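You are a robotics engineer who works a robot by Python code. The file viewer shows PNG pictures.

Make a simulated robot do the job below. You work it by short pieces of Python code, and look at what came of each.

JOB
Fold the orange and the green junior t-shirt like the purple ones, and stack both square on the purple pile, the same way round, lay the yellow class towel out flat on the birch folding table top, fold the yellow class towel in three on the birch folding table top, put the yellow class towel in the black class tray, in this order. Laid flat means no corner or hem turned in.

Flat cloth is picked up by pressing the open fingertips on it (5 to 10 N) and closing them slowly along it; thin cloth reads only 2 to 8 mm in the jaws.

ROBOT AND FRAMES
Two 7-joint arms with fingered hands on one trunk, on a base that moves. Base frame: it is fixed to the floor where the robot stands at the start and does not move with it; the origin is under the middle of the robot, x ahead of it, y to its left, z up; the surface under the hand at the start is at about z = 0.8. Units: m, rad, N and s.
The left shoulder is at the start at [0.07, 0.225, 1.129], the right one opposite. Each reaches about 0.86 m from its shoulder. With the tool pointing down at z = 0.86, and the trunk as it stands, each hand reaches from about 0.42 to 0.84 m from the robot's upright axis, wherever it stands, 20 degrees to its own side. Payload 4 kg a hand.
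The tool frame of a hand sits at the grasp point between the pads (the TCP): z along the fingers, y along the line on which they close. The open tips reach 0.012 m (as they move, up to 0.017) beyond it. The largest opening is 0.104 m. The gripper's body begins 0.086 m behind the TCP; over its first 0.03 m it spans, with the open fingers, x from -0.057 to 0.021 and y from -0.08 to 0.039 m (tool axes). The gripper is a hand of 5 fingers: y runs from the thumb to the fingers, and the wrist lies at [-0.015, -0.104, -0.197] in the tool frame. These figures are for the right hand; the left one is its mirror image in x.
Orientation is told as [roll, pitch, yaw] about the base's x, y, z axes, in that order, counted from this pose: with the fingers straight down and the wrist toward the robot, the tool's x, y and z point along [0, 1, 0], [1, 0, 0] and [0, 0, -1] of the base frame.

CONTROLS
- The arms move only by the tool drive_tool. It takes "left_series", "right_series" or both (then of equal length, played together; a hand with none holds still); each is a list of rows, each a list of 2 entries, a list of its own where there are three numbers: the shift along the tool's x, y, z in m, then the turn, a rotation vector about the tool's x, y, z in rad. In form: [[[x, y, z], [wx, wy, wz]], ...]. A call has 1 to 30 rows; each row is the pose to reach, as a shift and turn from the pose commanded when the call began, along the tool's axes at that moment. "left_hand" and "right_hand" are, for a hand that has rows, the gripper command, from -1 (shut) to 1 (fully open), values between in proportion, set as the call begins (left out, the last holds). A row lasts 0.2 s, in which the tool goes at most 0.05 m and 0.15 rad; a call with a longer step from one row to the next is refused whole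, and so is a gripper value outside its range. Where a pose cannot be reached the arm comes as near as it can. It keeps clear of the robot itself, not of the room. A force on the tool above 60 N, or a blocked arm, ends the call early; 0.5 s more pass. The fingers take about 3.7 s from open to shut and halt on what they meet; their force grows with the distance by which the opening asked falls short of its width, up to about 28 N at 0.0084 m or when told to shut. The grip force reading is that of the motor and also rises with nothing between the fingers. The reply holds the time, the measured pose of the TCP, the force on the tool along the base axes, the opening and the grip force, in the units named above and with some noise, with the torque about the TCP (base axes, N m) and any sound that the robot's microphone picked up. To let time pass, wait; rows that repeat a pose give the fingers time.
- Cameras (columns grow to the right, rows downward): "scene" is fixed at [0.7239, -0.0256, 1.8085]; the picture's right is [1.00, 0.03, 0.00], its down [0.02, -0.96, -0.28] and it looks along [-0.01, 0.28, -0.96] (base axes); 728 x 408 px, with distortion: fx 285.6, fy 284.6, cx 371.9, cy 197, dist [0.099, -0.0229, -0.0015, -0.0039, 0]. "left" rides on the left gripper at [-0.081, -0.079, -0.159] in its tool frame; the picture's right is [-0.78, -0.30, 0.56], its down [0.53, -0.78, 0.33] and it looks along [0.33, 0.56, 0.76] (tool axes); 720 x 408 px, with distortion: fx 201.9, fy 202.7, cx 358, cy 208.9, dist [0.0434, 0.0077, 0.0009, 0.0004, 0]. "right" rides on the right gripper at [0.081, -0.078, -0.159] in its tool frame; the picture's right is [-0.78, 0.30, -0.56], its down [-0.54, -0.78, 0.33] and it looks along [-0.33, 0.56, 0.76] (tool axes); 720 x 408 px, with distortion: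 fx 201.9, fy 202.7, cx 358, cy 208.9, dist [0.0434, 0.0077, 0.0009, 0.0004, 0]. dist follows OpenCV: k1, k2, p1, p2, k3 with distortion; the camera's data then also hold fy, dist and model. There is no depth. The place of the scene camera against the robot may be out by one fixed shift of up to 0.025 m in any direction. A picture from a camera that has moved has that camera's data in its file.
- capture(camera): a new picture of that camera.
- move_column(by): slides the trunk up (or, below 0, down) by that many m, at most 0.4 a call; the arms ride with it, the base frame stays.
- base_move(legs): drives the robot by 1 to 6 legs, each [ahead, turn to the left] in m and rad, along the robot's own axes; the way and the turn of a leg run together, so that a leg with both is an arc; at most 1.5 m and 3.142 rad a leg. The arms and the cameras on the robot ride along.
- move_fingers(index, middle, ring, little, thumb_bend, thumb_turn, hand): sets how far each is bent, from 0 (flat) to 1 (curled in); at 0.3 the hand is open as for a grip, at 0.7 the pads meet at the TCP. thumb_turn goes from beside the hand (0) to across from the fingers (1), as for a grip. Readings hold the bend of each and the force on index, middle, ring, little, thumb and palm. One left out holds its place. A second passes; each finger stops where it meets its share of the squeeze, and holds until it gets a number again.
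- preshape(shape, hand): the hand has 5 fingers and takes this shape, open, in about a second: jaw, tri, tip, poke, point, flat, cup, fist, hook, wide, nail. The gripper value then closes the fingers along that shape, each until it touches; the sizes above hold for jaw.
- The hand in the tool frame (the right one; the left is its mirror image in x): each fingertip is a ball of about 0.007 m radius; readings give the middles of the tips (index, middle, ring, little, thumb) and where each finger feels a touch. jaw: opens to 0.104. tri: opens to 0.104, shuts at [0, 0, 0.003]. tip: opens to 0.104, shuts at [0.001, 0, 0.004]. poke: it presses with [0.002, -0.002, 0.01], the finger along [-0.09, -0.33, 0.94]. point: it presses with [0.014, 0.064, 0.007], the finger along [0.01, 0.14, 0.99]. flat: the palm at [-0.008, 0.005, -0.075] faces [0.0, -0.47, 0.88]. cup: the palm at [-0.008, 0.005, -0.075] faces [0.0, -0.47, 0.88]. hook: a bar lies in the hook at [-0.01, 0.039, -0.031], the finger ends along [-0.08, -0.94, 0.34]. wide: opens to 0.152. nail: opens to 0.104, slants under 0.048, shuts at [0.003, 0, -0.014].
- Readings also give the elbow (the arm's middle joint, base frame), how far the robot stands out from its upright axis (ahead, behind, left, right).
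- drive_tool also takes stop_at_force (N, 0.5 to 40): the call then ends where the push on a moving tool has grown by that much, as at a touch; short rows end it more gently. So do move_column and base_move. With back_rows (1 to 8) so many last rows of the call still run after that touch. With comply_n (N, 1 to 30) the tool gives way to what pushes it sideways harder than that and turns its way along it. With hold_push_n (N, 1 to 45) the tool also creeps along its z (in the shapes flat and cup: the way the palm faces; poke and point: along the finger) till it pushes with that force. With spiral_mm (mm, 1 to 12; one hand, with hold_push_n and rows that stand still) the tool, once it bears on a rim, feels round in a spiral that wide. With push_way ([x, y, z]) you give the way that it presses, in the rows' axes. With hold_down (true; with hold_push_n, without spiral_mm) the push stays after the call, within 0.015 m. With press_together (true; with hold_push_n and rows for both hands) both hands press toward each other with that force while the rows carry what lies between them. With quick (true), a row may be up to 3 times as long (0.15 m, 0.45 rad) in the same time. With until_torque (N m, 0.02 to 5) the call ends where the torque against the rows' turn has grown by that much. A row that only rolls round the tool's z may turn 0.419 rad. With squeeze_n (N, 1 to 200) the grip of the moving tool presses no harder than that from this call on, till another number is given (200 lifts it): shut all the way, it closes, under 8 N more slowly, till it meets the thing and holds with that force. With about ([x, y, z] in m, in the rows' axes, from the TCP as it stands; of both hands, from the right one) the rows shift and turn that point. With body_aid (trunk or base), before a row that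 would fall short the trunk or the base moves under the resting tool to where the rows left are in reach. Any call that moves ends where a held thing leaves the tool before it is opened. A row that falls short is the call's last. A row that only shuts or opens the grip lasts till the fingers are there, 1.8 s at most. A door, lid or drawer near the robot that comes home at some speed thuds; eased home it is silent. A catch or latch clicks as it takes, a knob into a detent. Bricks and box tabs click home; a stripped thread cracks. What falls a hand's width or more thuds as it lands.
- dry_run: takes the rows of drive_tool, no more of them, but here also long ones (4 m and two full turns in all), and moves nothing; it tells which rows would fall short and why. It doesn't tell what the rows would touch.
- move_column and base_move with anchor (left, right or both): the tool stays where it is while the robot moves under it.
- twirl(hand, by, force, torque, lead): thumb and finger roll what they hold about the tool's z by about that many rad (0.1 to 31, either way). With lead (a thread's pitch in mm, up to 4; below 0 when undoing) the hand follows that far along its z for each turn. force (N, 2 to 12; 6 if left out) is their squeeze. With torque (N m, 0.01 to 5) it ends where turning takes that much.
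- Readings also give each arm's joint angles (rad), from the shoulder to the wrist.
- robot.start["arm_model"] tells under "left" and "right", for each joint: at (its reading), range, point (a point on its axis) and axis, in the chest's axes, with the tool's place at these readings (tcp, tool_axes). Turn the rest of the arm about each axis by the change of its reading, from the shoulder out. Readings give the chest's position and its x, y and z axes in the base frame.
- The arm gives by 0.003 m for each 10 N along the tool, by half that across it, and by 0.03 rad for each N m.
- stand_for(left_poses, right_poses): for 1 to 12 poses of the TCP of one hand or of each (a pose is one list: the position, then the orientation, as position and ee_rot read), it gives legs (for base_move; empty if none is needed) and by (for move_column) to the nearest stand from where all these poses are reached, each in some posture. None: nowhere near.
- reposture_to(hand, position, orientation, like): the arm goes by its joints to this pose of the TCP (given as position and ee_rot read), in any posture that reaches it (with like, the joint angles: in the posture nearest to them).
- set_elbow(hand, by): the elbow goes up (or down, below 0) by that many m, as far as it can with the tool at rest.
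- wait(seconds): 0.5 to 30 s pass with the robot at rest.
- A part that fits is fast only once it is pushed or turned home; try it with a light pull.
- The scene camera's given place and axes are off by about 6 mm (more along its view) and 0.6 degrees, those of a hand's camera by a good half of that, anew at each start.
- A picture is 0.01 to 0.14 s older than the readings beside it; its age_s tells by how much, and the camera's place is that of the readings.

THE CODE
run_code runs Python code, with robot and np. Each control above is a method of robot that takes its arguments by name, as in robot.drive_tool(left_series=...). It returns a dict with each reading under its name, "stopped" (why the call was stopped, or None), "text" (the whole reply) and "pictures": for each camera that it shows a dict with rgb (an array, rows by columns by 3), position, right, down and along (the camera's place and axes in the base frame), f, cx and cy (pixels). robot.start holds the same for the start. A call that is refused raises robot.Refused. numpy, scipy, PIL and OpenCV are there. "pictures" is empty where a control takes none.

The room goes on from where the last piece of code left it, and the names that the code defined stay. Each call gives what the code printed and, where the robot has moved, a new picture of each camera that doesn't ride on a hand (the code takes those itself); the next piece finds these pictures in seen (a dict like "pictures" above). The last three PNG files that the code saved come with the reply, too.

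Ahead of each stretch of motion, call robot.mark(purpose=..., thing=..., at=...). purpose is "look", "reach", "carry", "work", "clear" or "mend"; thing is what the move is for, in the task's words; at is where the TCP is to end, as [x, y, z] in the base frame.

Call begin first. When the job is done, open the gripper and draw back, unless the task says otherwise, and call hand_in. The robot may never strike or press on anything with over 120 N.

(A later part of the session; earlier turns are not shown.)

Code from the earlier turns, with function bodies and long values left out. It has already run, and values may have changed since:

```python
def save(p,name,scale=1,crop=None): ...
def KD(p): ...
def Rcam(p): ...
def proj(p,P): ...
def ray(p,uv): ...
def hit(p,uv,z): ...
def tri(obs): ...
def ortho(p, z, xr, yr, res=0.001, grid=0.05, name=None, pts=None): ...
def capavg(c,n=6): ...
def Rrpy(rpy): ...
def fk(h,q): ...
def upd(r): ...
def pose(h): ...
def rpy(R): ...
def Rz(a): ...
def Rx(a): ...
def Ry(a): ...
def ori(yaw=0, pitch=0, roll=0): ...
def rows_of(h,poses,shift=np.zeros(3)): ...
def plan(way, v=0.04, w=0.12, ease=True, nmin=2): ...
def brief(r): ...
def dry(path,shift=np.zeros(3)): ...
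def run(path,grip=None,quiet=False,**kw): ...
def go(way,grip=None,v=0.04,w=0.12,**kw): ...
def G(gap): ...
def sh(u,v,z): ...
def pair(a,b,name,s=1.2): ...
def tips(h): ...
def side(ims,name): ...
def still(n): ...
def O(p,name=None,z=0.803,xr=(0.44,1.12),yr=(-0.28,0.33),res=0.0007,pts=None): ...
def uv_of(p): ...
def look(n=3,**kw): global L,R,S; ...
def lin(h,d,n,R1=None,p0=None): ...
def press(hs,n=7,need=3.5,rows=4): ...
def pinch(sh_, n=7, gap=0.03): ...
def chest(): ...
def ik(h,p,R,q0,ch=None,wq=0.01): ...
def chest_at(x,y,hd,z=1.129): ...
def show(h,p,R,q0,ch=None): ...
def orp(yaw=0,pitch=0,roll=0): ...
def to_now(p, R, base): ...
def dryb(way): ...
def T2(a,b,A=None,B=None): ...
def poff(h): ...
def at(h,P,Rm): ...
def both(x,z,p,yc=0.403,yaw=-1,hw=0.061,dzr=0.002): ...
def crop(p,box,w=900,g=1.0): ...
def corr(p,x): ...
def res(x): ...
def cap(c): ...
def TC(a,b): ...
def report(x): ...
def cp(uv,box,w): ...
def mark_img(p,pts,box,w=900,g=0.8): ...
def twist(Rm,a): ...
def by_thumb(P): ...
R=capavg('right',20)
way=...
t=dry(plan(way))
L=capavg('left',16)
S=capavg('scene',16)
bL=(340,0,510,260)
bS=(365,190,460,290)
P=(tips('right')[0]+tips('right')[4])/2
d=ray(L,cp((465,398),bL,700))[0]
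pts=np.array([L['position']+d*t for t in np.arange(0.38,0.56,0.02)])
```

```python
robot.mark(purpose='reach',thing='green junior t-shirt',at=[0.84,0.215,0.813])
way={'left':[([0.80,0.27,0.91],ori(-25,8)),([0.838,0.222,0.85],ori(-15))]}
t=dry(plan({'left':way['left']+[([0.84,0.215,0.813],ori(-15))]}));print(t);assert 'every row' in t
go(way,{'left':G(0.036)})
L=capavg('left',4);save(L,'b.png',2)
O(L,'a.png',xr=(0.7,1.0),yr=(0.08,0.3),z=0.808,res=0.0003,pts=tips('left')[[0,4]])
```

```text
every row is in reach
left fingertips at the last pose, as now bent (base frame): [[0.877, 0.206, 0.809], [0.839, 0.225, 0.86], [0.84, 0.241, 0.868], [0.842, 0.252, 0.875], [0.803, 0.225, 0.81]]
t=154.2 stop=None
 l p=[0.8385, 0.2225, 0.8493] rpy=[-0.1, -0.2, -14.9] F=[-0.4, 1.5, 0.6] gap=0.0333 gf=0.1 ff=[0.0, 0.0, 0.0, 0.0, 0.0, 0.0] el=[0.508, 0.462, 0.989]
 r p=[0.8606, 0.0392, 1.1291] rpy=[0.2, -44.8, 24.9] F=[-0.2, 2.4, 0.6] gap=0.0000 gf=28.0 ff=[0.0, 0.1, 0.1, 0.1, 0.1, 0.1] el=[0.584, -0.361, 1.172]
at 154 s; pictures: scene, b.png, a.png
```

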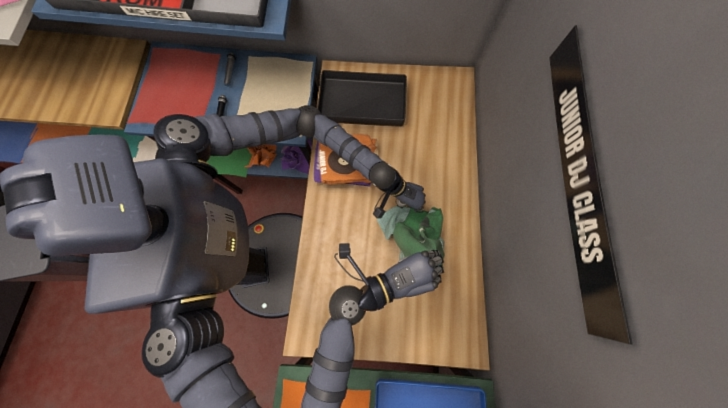

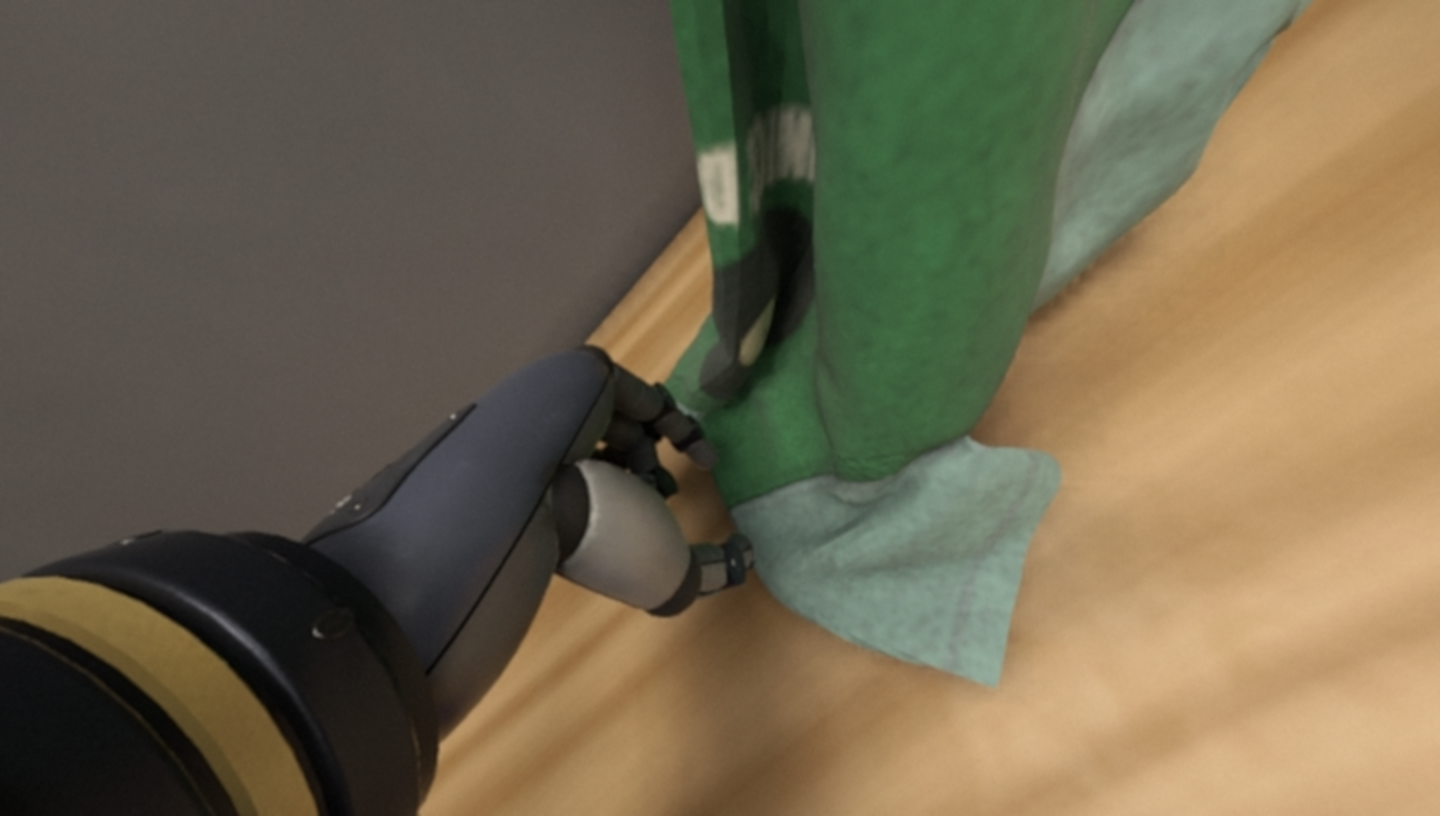

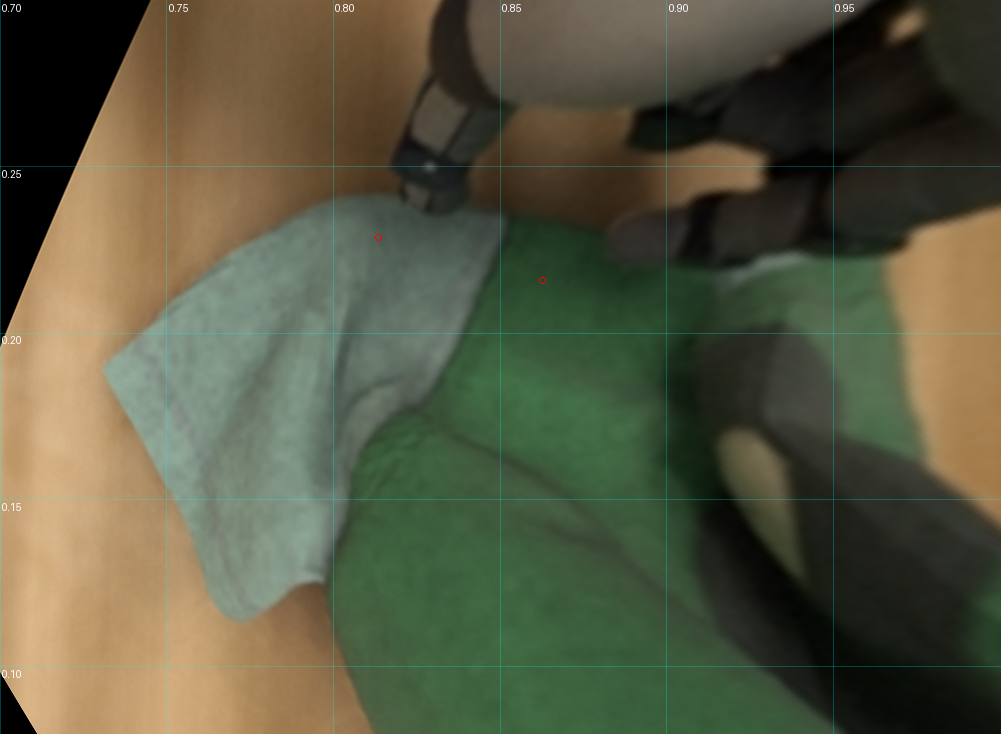

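```python
go({'left':[([0.840,0.221,0.816],ori(-12))]},quiet=True)
press(['left'],n=6)
pinch({'left':0.0},n=6,gap=0.034)
robot.mark(purpose='work',thing='green junior t-shirt',at=[0.63,0.2,0.85])
w1={'left':[([0.855,0.235,0.92],ori(-14,10)),([0.90,0.285,1.15],ori(-20,35))],'right':[([0.86,0.01,1.135],ori(25,45)),([0.86,-0.095,1.16],ori(30,45))]}
w2={'left':[([0.78,0.24,1.03],ori(-28,22)),([0.68,0.21,0.91],ori(-35,10)),([0.635,0.20,0.85],ori(-40,0))],'right':[([0.75,-0.14,1.04],ori(42,30)),([0.66,-0.175,0.91],ori(55,15)),([0.615,-0.185,0.85],ori(62,5))]}
t=dry(plan({h:w1[h]+w2[h] for h in w1}));print(t)
assert 'every row' in t
go(w1,v=0.035)
look(xr=(0.6,1.1),yr=(-0.25,0.45),z=0.82,res=0.0007)
```

```text
t=156.2 stop=None
 l p=[0.8401, 0.2206, 0.8133] rpy=[0.2, -0.1, -12.1] F=[0.2, 2.5, 5.6] gap=0.0338 gf=0.1 ff=[0.0, 0.0, 0.1, 0.1, 0.0, 0.0] el=[0.503, 0.453, 0.972]
 r p=[0.8599, 0.0391, 1.1295] rpy=[0.2, -44.9, 24.9] F=[-0.3, 2.9, 1.1] gap=0.0000 gf=27.9 ff=[0.0, 0.0, 0.0, 0.0, 0.0, 0.0] el=[0.584, -0.361, 1.172]
t=159.4 stop=None
 l p=[0.8396, 0.2205, 0.8136] rpy=[0.2, 0.0, -12.1] F=[0.2, 2.2, 5.8] gap=0.0000 gf=28.0 ff=[0.0, 0.0, 0.0, 0.0, 0.0, 0.0] el=[0.503, 0.453, 0.972]
 r p=[0.8599, 0.039, 1.1295] rpy=[0.2, -44.9, 24.9] F=[-0.6, 2.7, 1.1] gap=0.0000 gf=27.2 ff=[0.0, 0.1, 0.0, 0.0, 0.0, 0.1] el=[0.584, -0.361, 1.172]
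every row is in reach
left fingertips at the last pose, as now bent (base frame): [[0.637, 0.196, 0.844], [0.639, 0.209, 0.906], [0.648, 0.222, 0.914], [0.655, 0.232, 0.919], [0.627, 0.207, 0.844]]
right fingertips at the last pose, as now bent (base frame): [[0.617, -0.179, 0.845], [0.621, -0.196, 0.908], [0.634, -0.205, 0.915], [0.644, -0.213, 0.919], [0.618, -0.191, 0.845]]
t=162.3 stop=None
 l p=[0.9009, 0.286, 1.1471] rpy=[-0.3, -35.1, -19.8] F=[-0.3, 0.2, 0.4] gap=0.0000 gf=28.2 ff=[0.0, 0.1, 0.0, 0.1, 0.0, 0.0] el=[0.506, 0.51, 1.072]
 r p=[0.8607, -0.0943, 1.1598] rpy=[-0.1, -45.2, 30.0] F=[-1.9, 3.1, 1.0] gap=0.0000 gf=27.8 ff=[0.0, 0.0, 0.0, 0.0, 0.0, 0.0] el=[0.48, -0.436, 1.15]
at 163 s; pictures: scene, a.png, b.png, c.png
```

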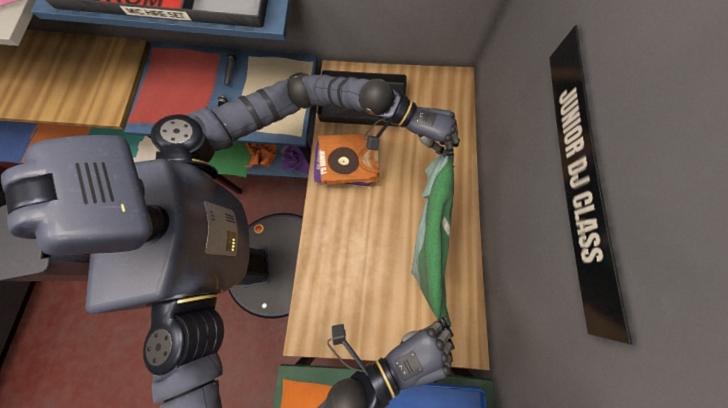

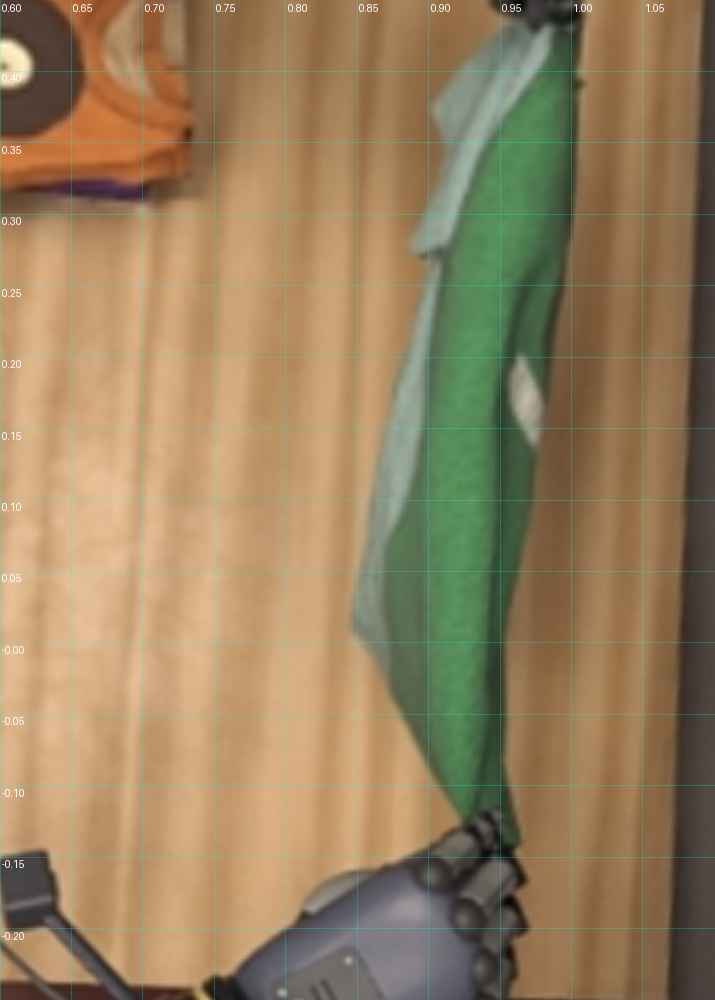

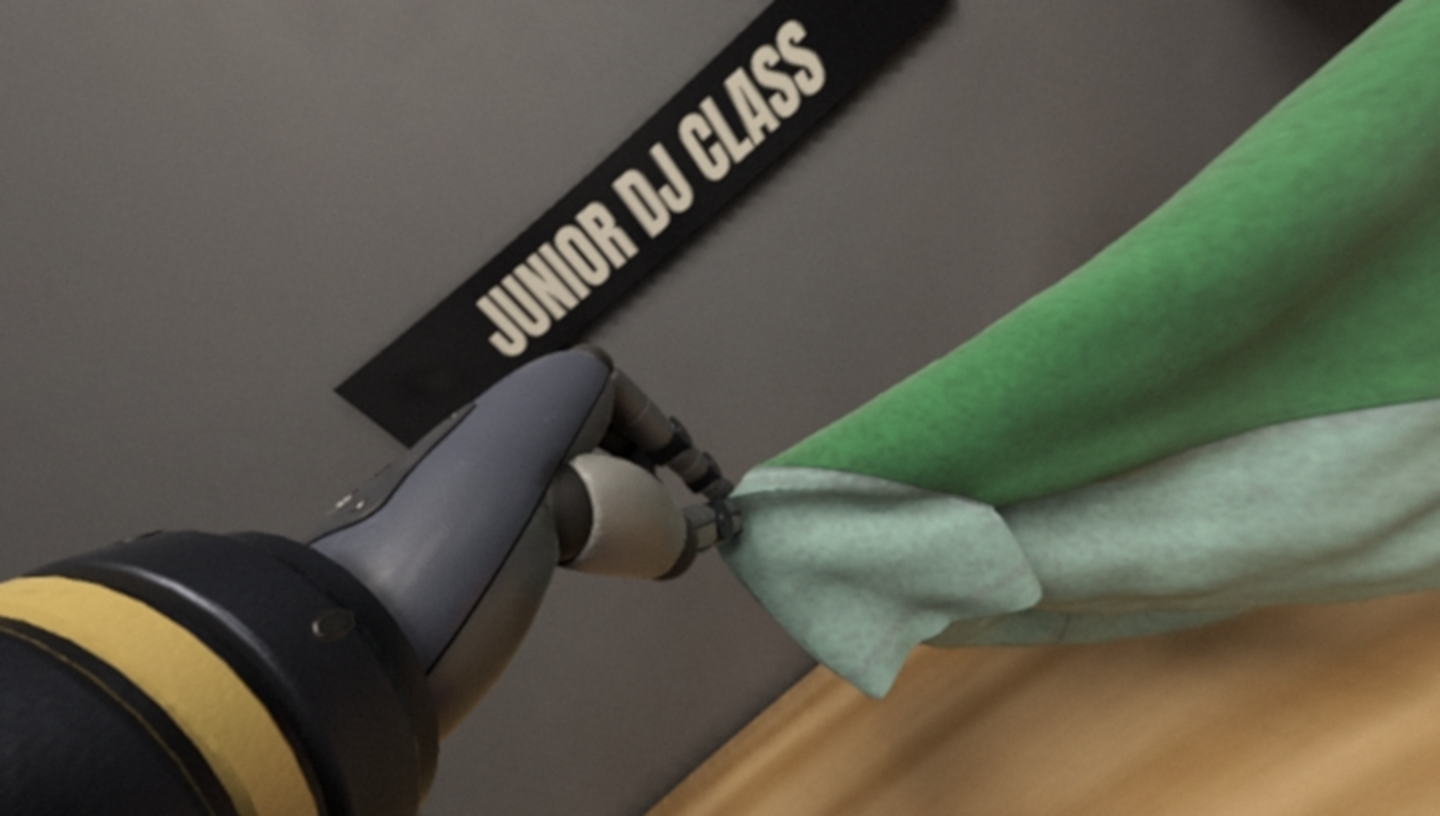

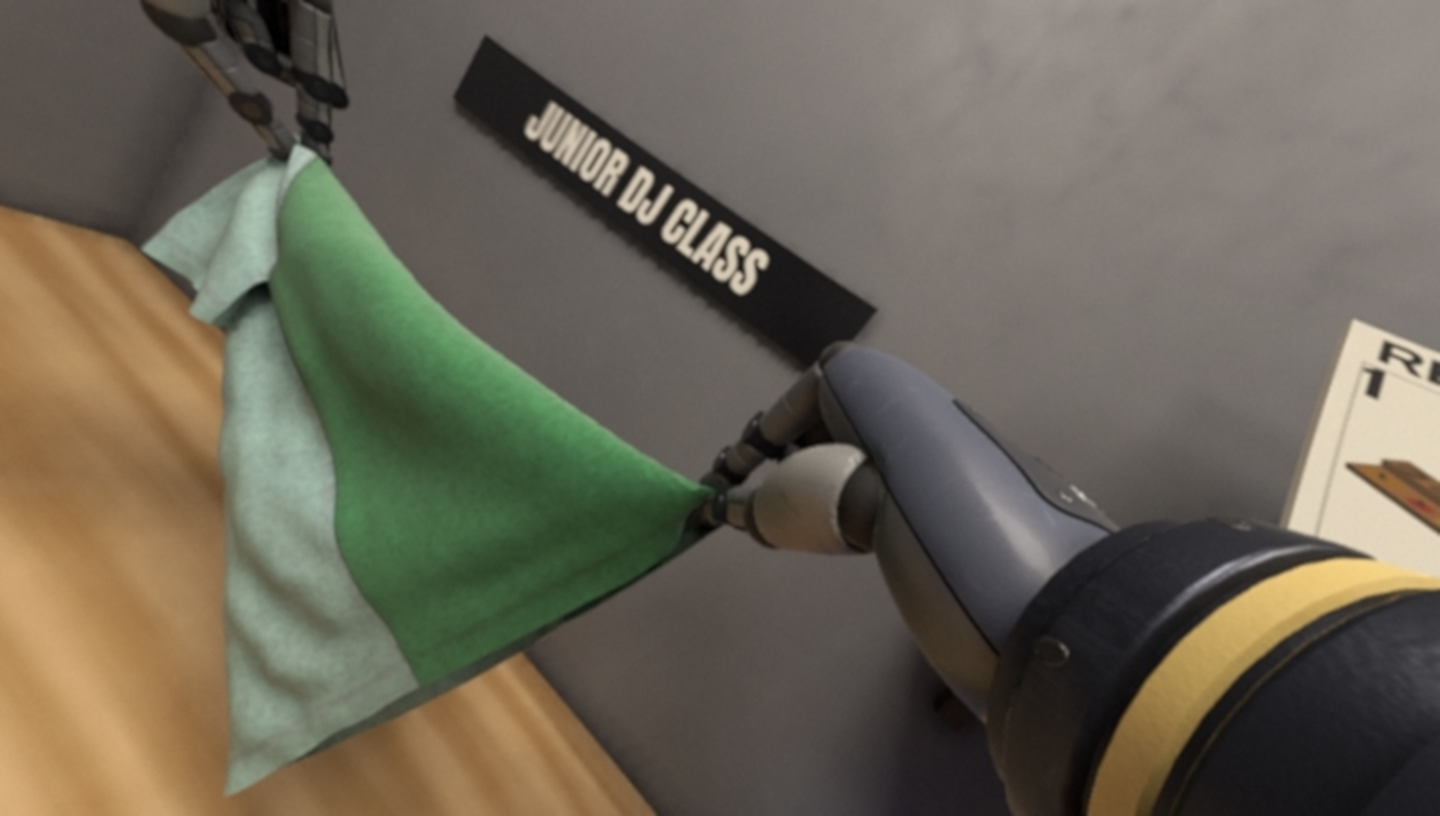

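```python
look()
for h in w2:
    print(h,[ (np.round(p,3).tolist(), np.round(rpy(R_),1).tolist()) for p,R_ in w2[h]])
print(pose('left')[0],pose('right')[0])
```

```text
left [([0.78, 0.24, 1.03], [-0.0, -0.4, -0.5]), ([0.68, 0.21, 0.91], [-0.0, -0.2, -0.6]), ([0.635, 0.2, 0.85], [0.0, 0.0, -0.7])]
right [([0.75, -0.14, 1.04], [0.0, -0.5, 0.7]), ([0.66, -0.175, 0.91], [-0.0, -0.3, 1.0]), ([0.615, -0.185, 0.85], [0.0, -0.1, 1.1])]
[0.9009 0.286  1.1471] [ 0.8607 -0.0943  1.1598]
at 164 s; pictures: a.png, b.png, c.png
```

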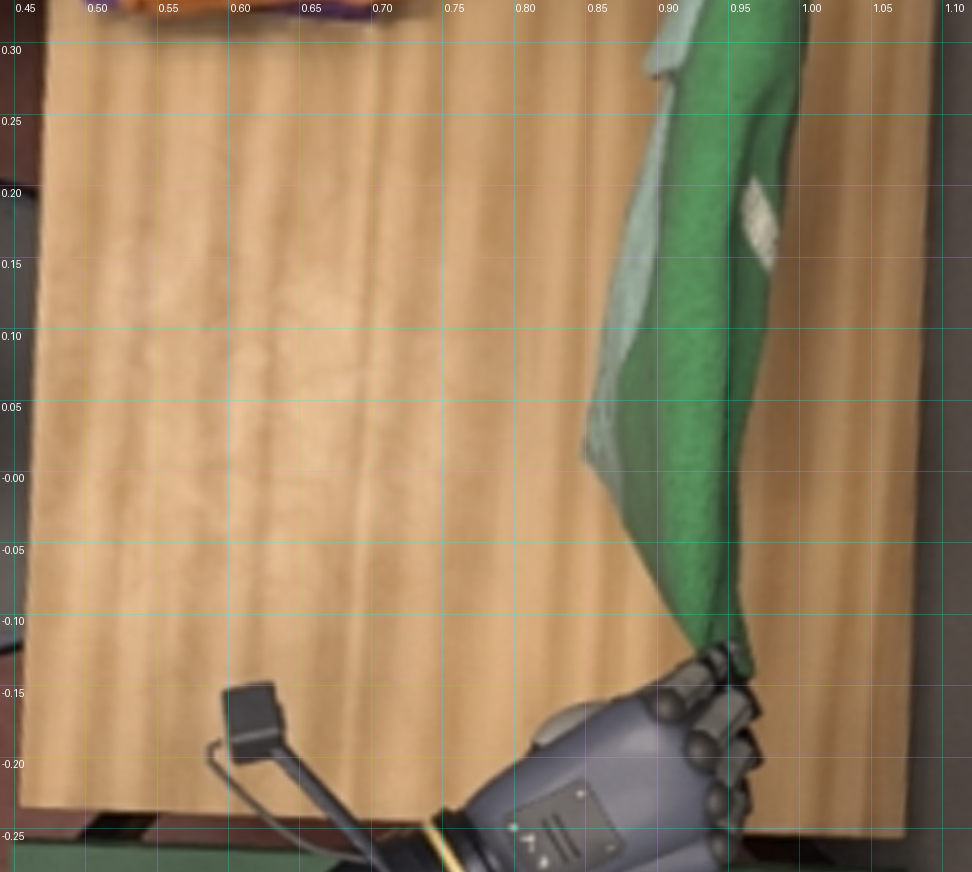

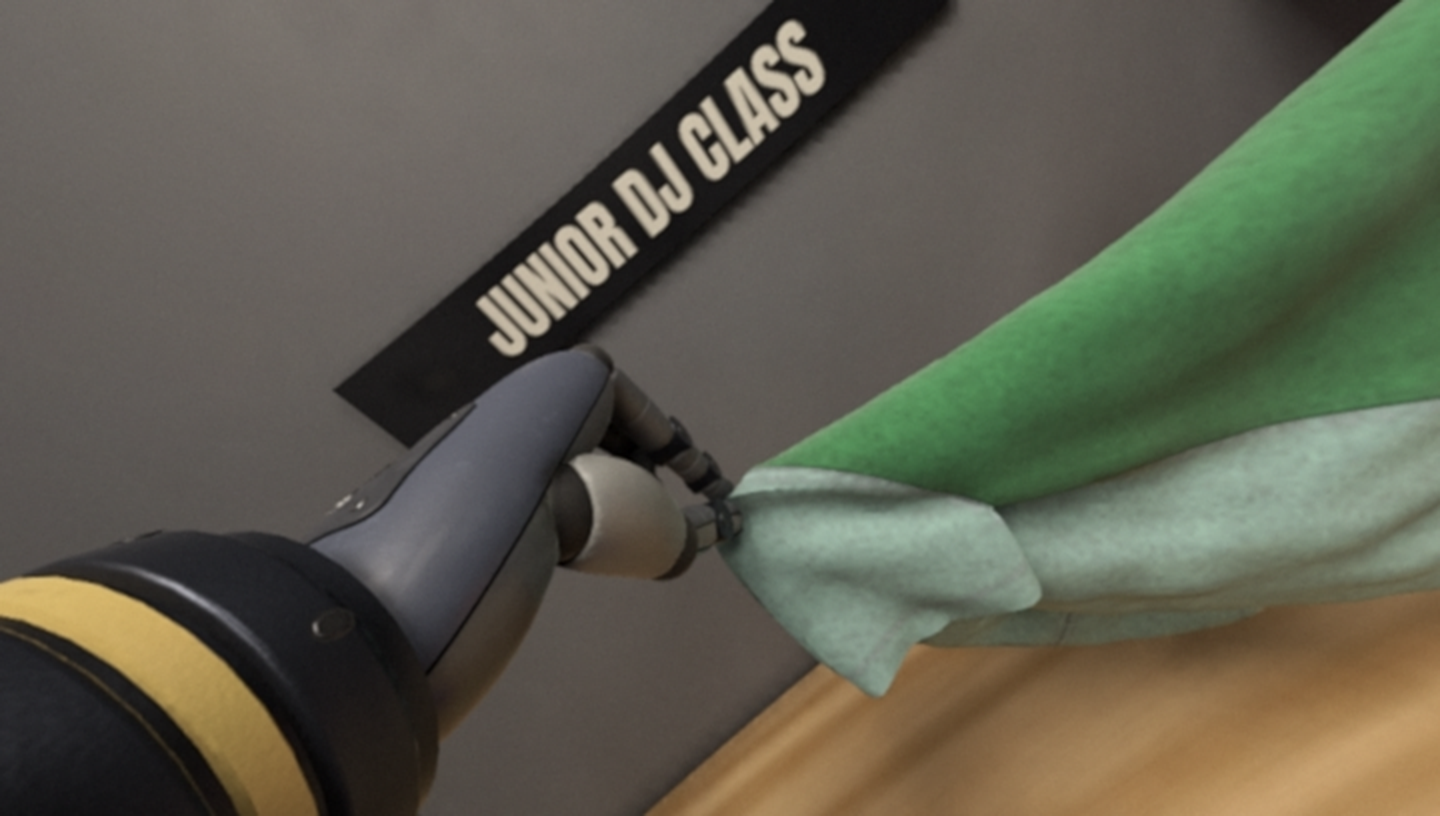

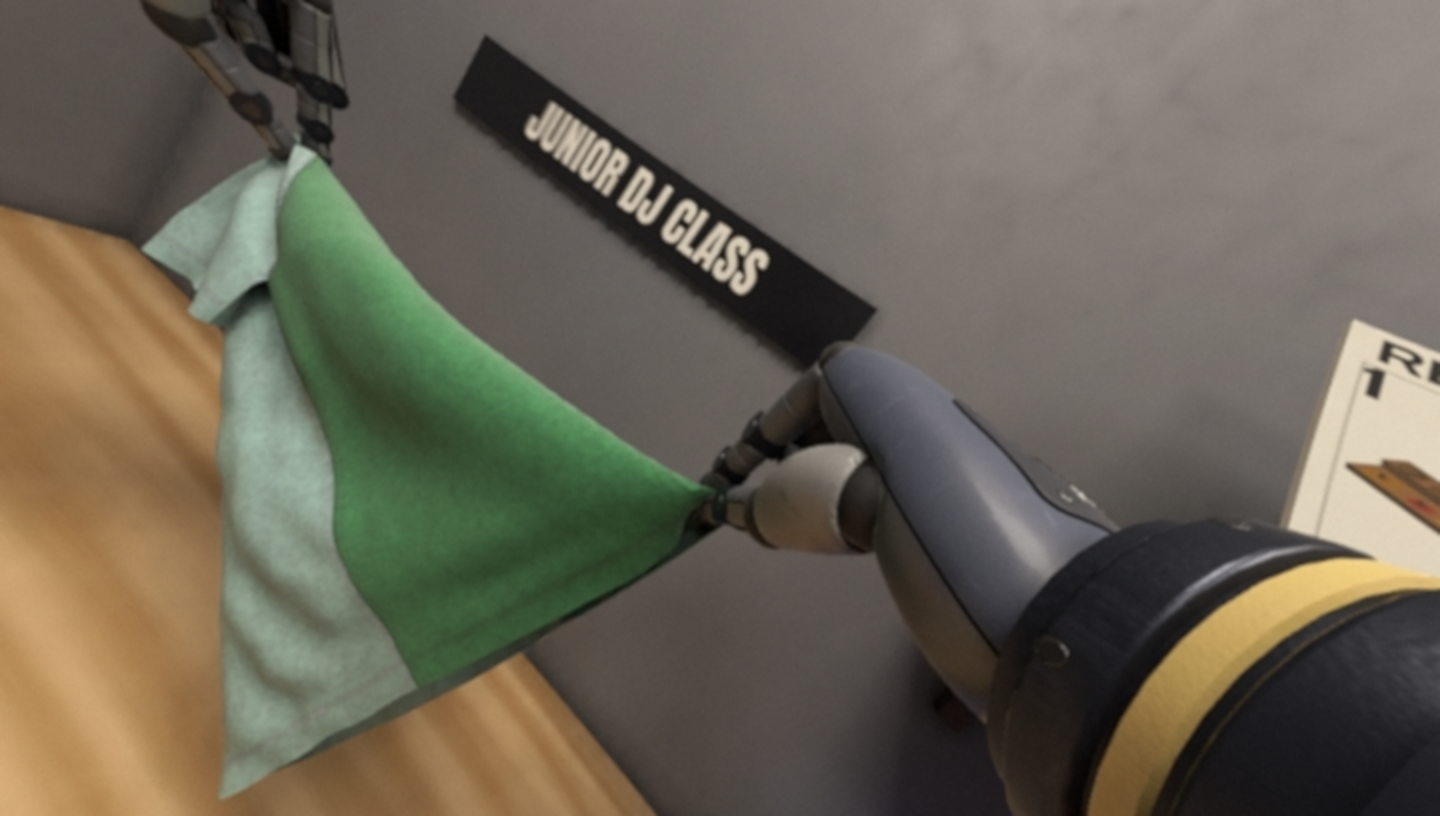

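```python
robot.mark(purpose='carry',thing='green junior t-shirt',at=[0.635,0.20,0.85])
r=go(w2,v=0.035)
look()
```

```text
t=166.9 stop=None
 l p=[0.6342, 0.2006, 0.8504] rpy=[-0.1, 0.5, -39.9] F=[0.0, 1.5, 0.1] gap=0.0000 gf=28.1 ff=[0.0, 0.0, 0.0, 0.0, 0.0, 0.0] el=[0.421, 0.543, 0.972]
 r p=[0.615, -0.1856, 0.8497] rpy=[0.2, -5.1, 62.4] F=[-0.9, 2.2, 1.2] gap=0.0000 gf=28.0 ff=[0.0, 0.1, 0.0, 0.0, 0.1, 0.0] el=[0.315, -0.462, 1.101]
at 167 s; pictures: scene, a.png, b.png, c.png
```

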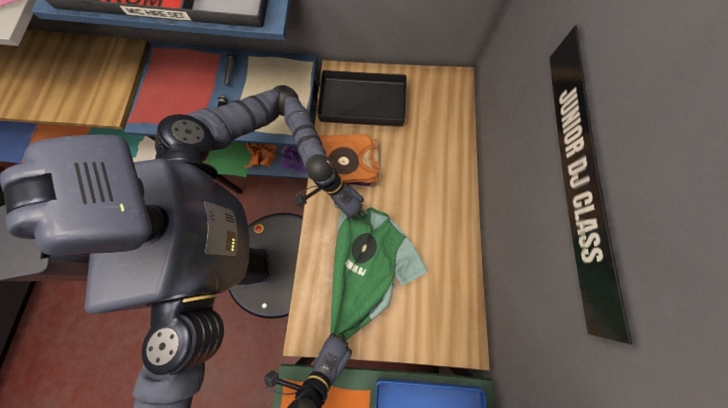

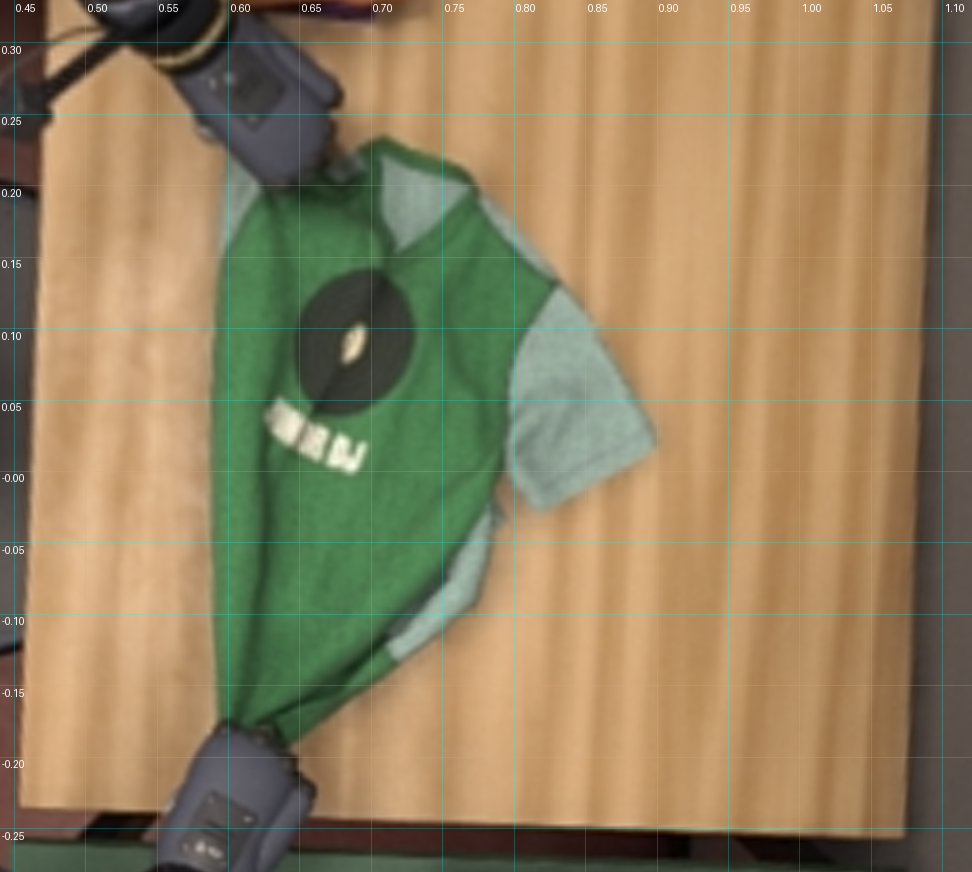

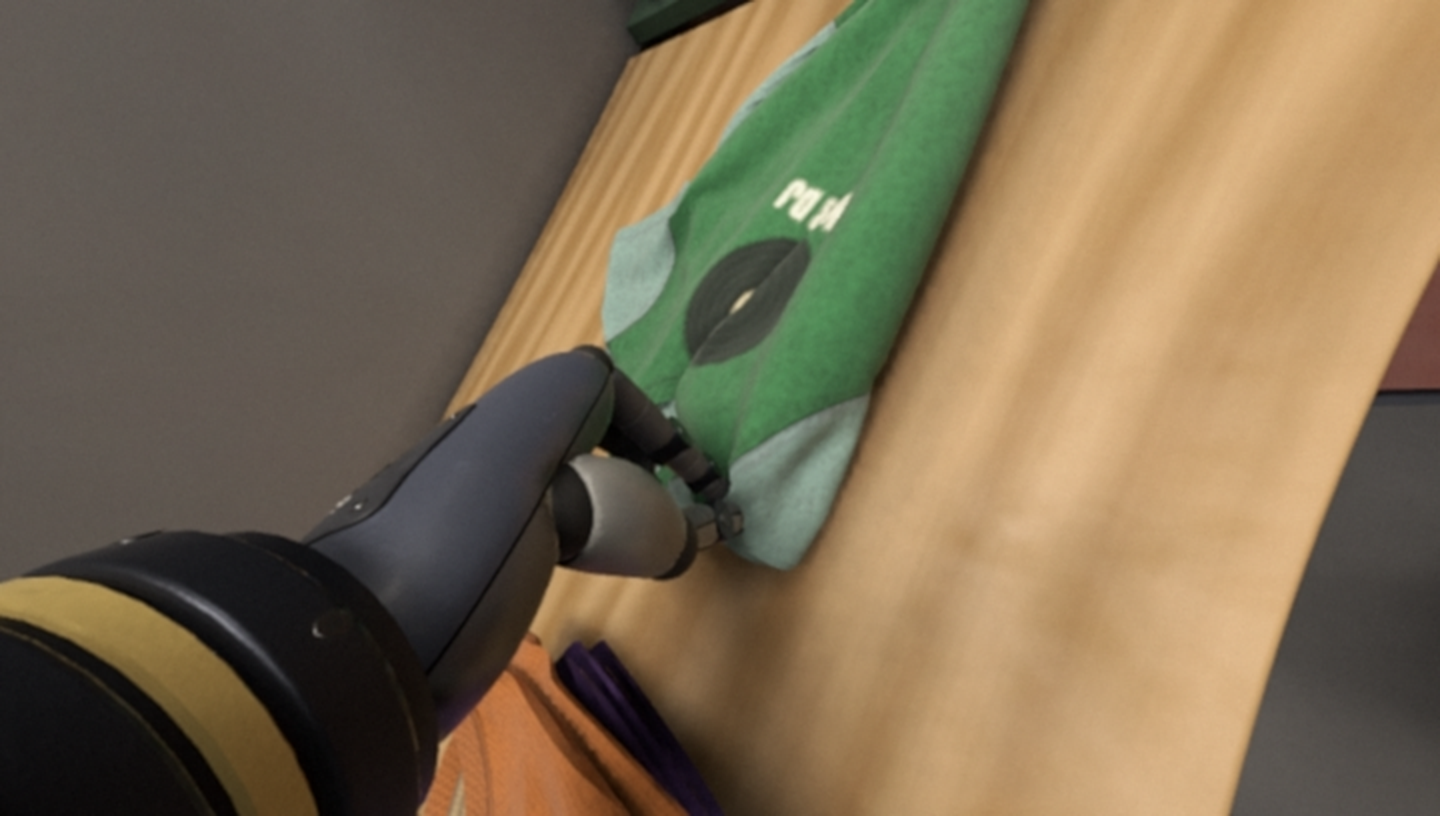

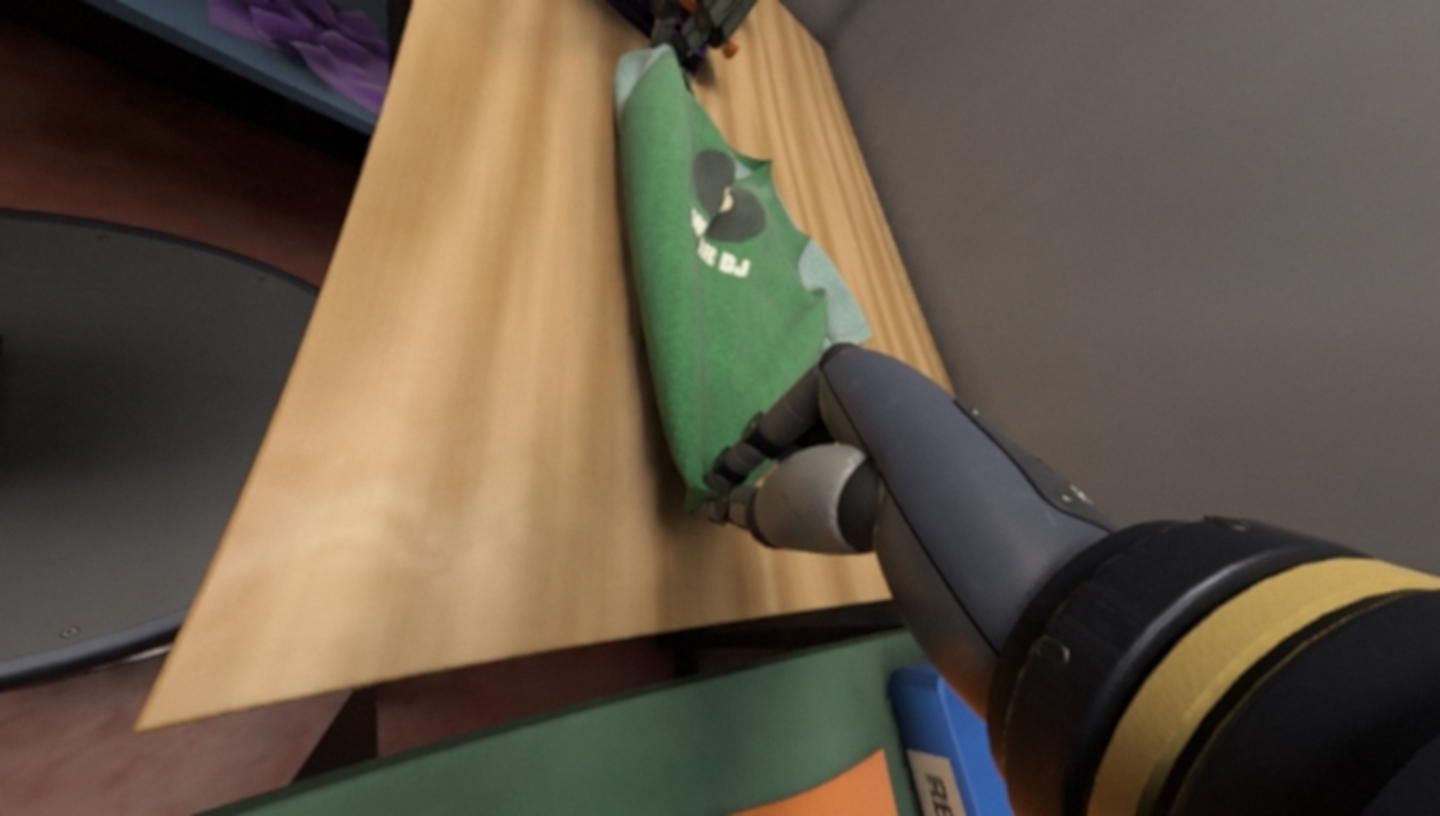

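```python
p0,R0=pose('right')
tgt=np.array([0.812,0.115,0.855])
w={'right':[(p0+[0.0,0.0,0.012],R0),((0.66,-0.12,0.92),ori(55,0)),((0.78,0.07,0.90),ori(45,3)),(tgt,ori(42,3))]}
path=plan(w,0.04)
path={'right':[(p0,R0)]*3+path['right']}
print(dry(path))
robot.mark(purpose='reach',thing='green junior t-shirt',at=[0.812,0.115,0.815])
r=run(path,{'right':G(0.028)})
print(tips('right'))
look()
O(R,'b.png',0.805,(0.72,0.93),(0.0,0.21),0.00025)
```

```text
every row is in reach
right fingertips at the last pose, as now bent (base frame): [[0.815, 0.118, 0.851], [0.815, 0.104, 0.914], [0.824, 0.09, 0.921], [0.83, 0.08, 0.926], [0.814, 0.108, 0.852]]
t=171.4 stop=None
 l p=[0.6342, 0.2006, 0.8503] rpy=[-0.1, 0.4, -39.9] F=[-0.7, 1.5, -0.8] gap=0.0000 gf=27.7 ff=[0.1, 0.0, 0.1, 0.0, 0.0, 0.0] el=[0.421, 0.543, 0.971]
 r p=[0.8136, 0.1144, 0.8552] rpy=[-0.3, -2.9, 41.8] F=[-1.0, 1.4, 1.3] gap=0.0299 gf=0.0 ff=[0.0, 0.1, 0.1, 0.1, 0.1, 0.0] el=[0.653, -0.261, 1.125]
[[0.83041427 0.12847581 0.85151602]
 [0.81531576 0.10363716 0.90210669]
 [0.82274489 0.09007583 0.91001356]
 [0.82916989 0.08084414 0.91720905]
 [0.79727702 0.09977215 0.85107733]]
at 171 s; pictures: scene, a.png, c.png, b.png
```

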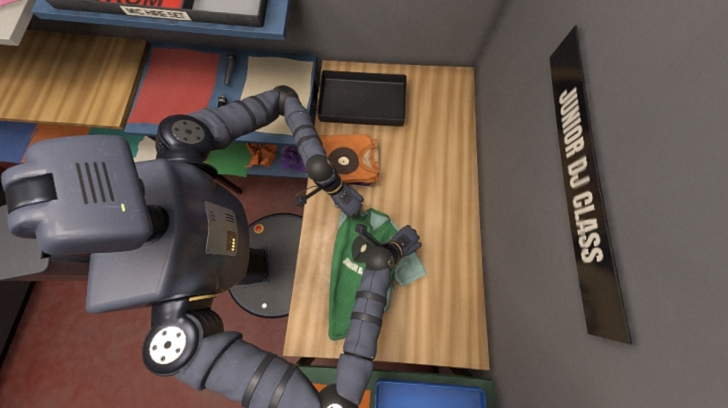

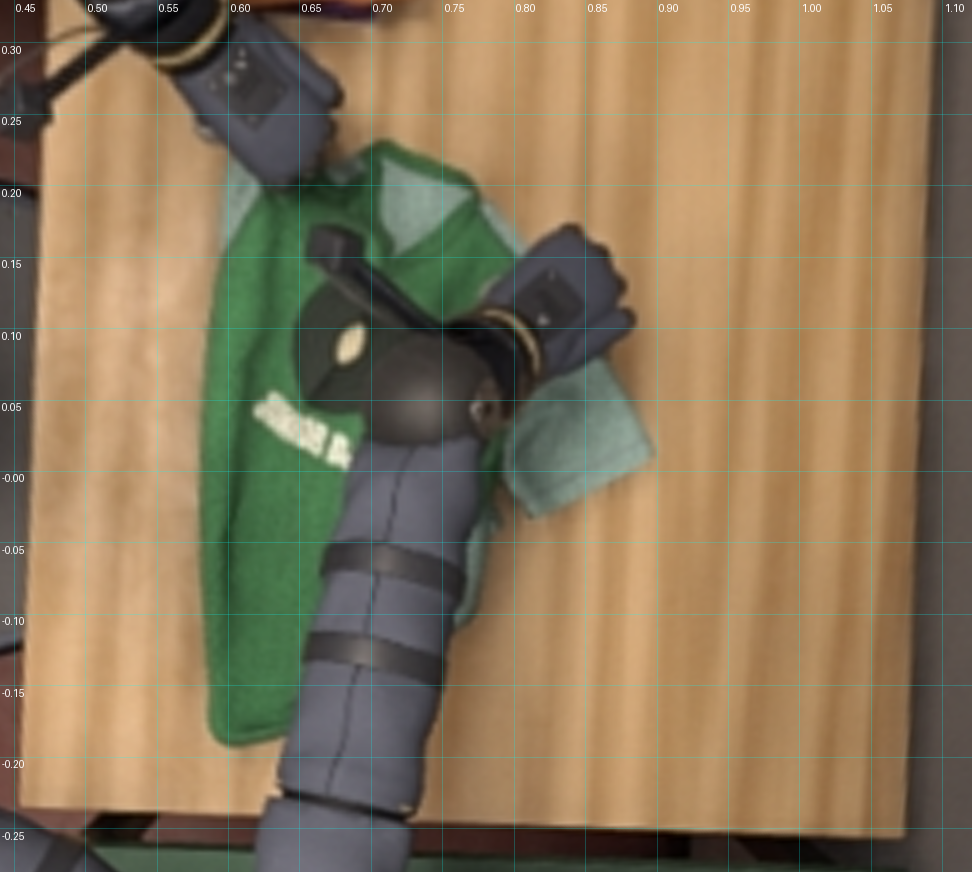

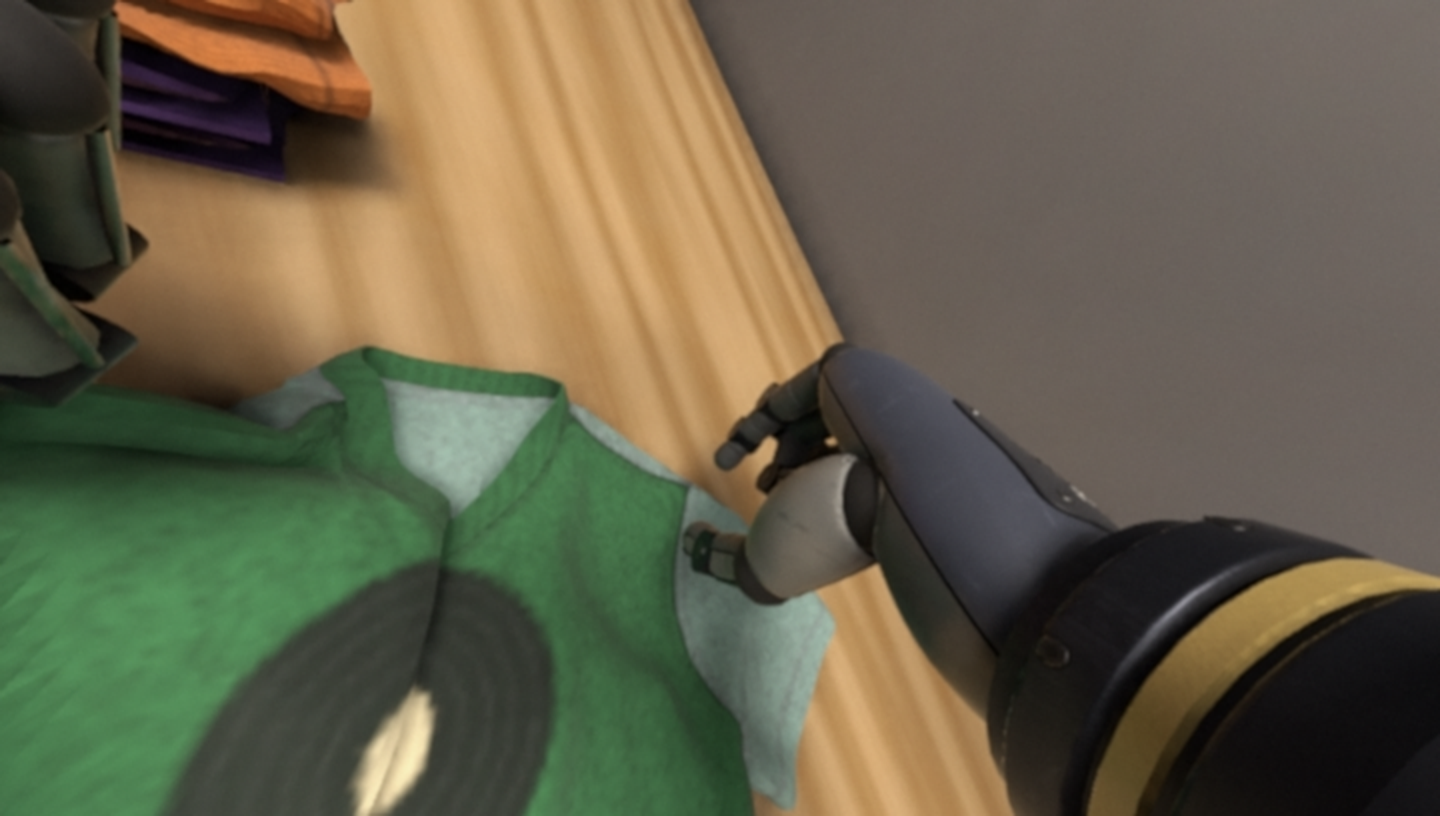

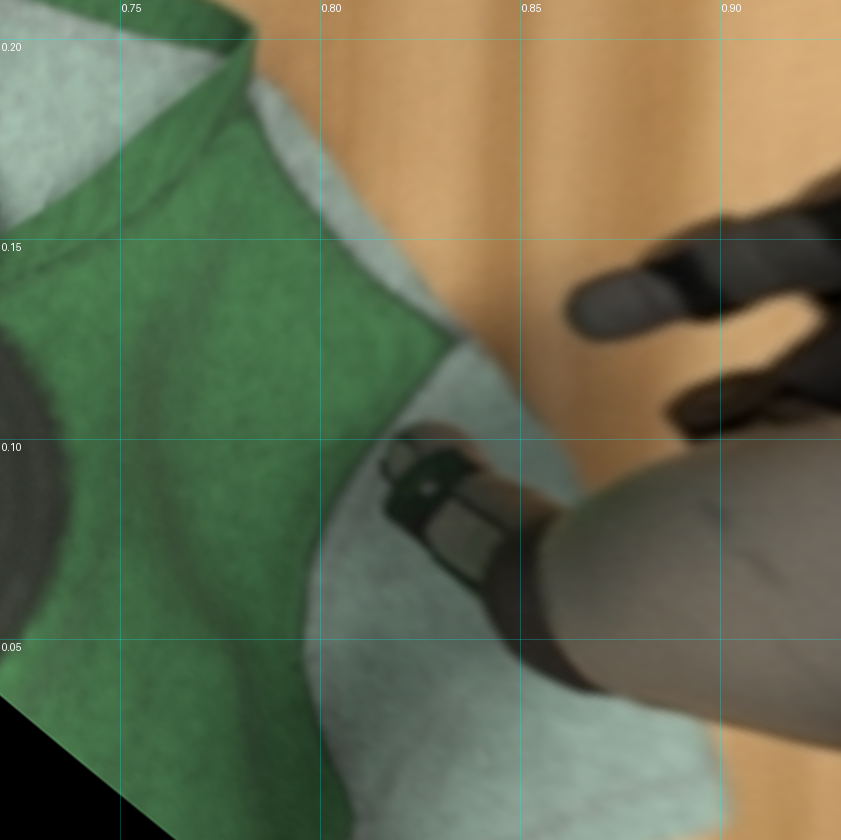

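```python
robot.mark(purpose='reach',thing='green junior t-shirt',at=[0.811,0.107,0.813])
r=go({'right':[((0.811,0.107,0.816),ori(42,3))]},v=0.02,quiet=True)
press(['right'])
pinch({'right':0.0})
look()
```

```text
t=173.9 stop=None
 l p=[0.6335, 0.2004, 0.8505] rpy=[-0.1, 0.4, -39.9] F=[-0.7, 1.5, -0.7] gap=0.0000 gf=27.9 ff=[0.1, 0.0, 0.1, 0.0, 0.0, 0.0] el=[0.421, 0.543, 0.971]
 r p=[0.8107, 0.107, 0.8124] rpy=[0.4, -2.9, 41.8] F=[-1.6, -0.5, 4.9] gap=0.0226 gf=2.2 ff=[0.0, 0.0, 0.0, 0.1, 0.0, 0.1] el=[0.65, -0.264, 1.098]
t=176.4 stop=None
 l p=[0.6333, 0.2006, 0.8507] rpy=[-0.1, 0.4, -39.9] F=[-0.7, 1.6, -0.8] gap=0.0000 gf=28.3 ff=[0.1, 0.0, 0.0, 0.1, 0.0, 0.0] el=[0.421, 0.543, 0.971]
 r p=[0.8104, 0.1079, 0.8101] rpy=[0.4, -3.1, 41.8] F=[-0.8, 0.1, 5.8] gap=0.0060 gf=28.3 ff=[0.0, 0.0, 0.0, 0.0, 0.0, 0.1] el=[0.65, -0.264, 1.096]
at 176 s; pictures: scene, a.png, b.png, c.png
```

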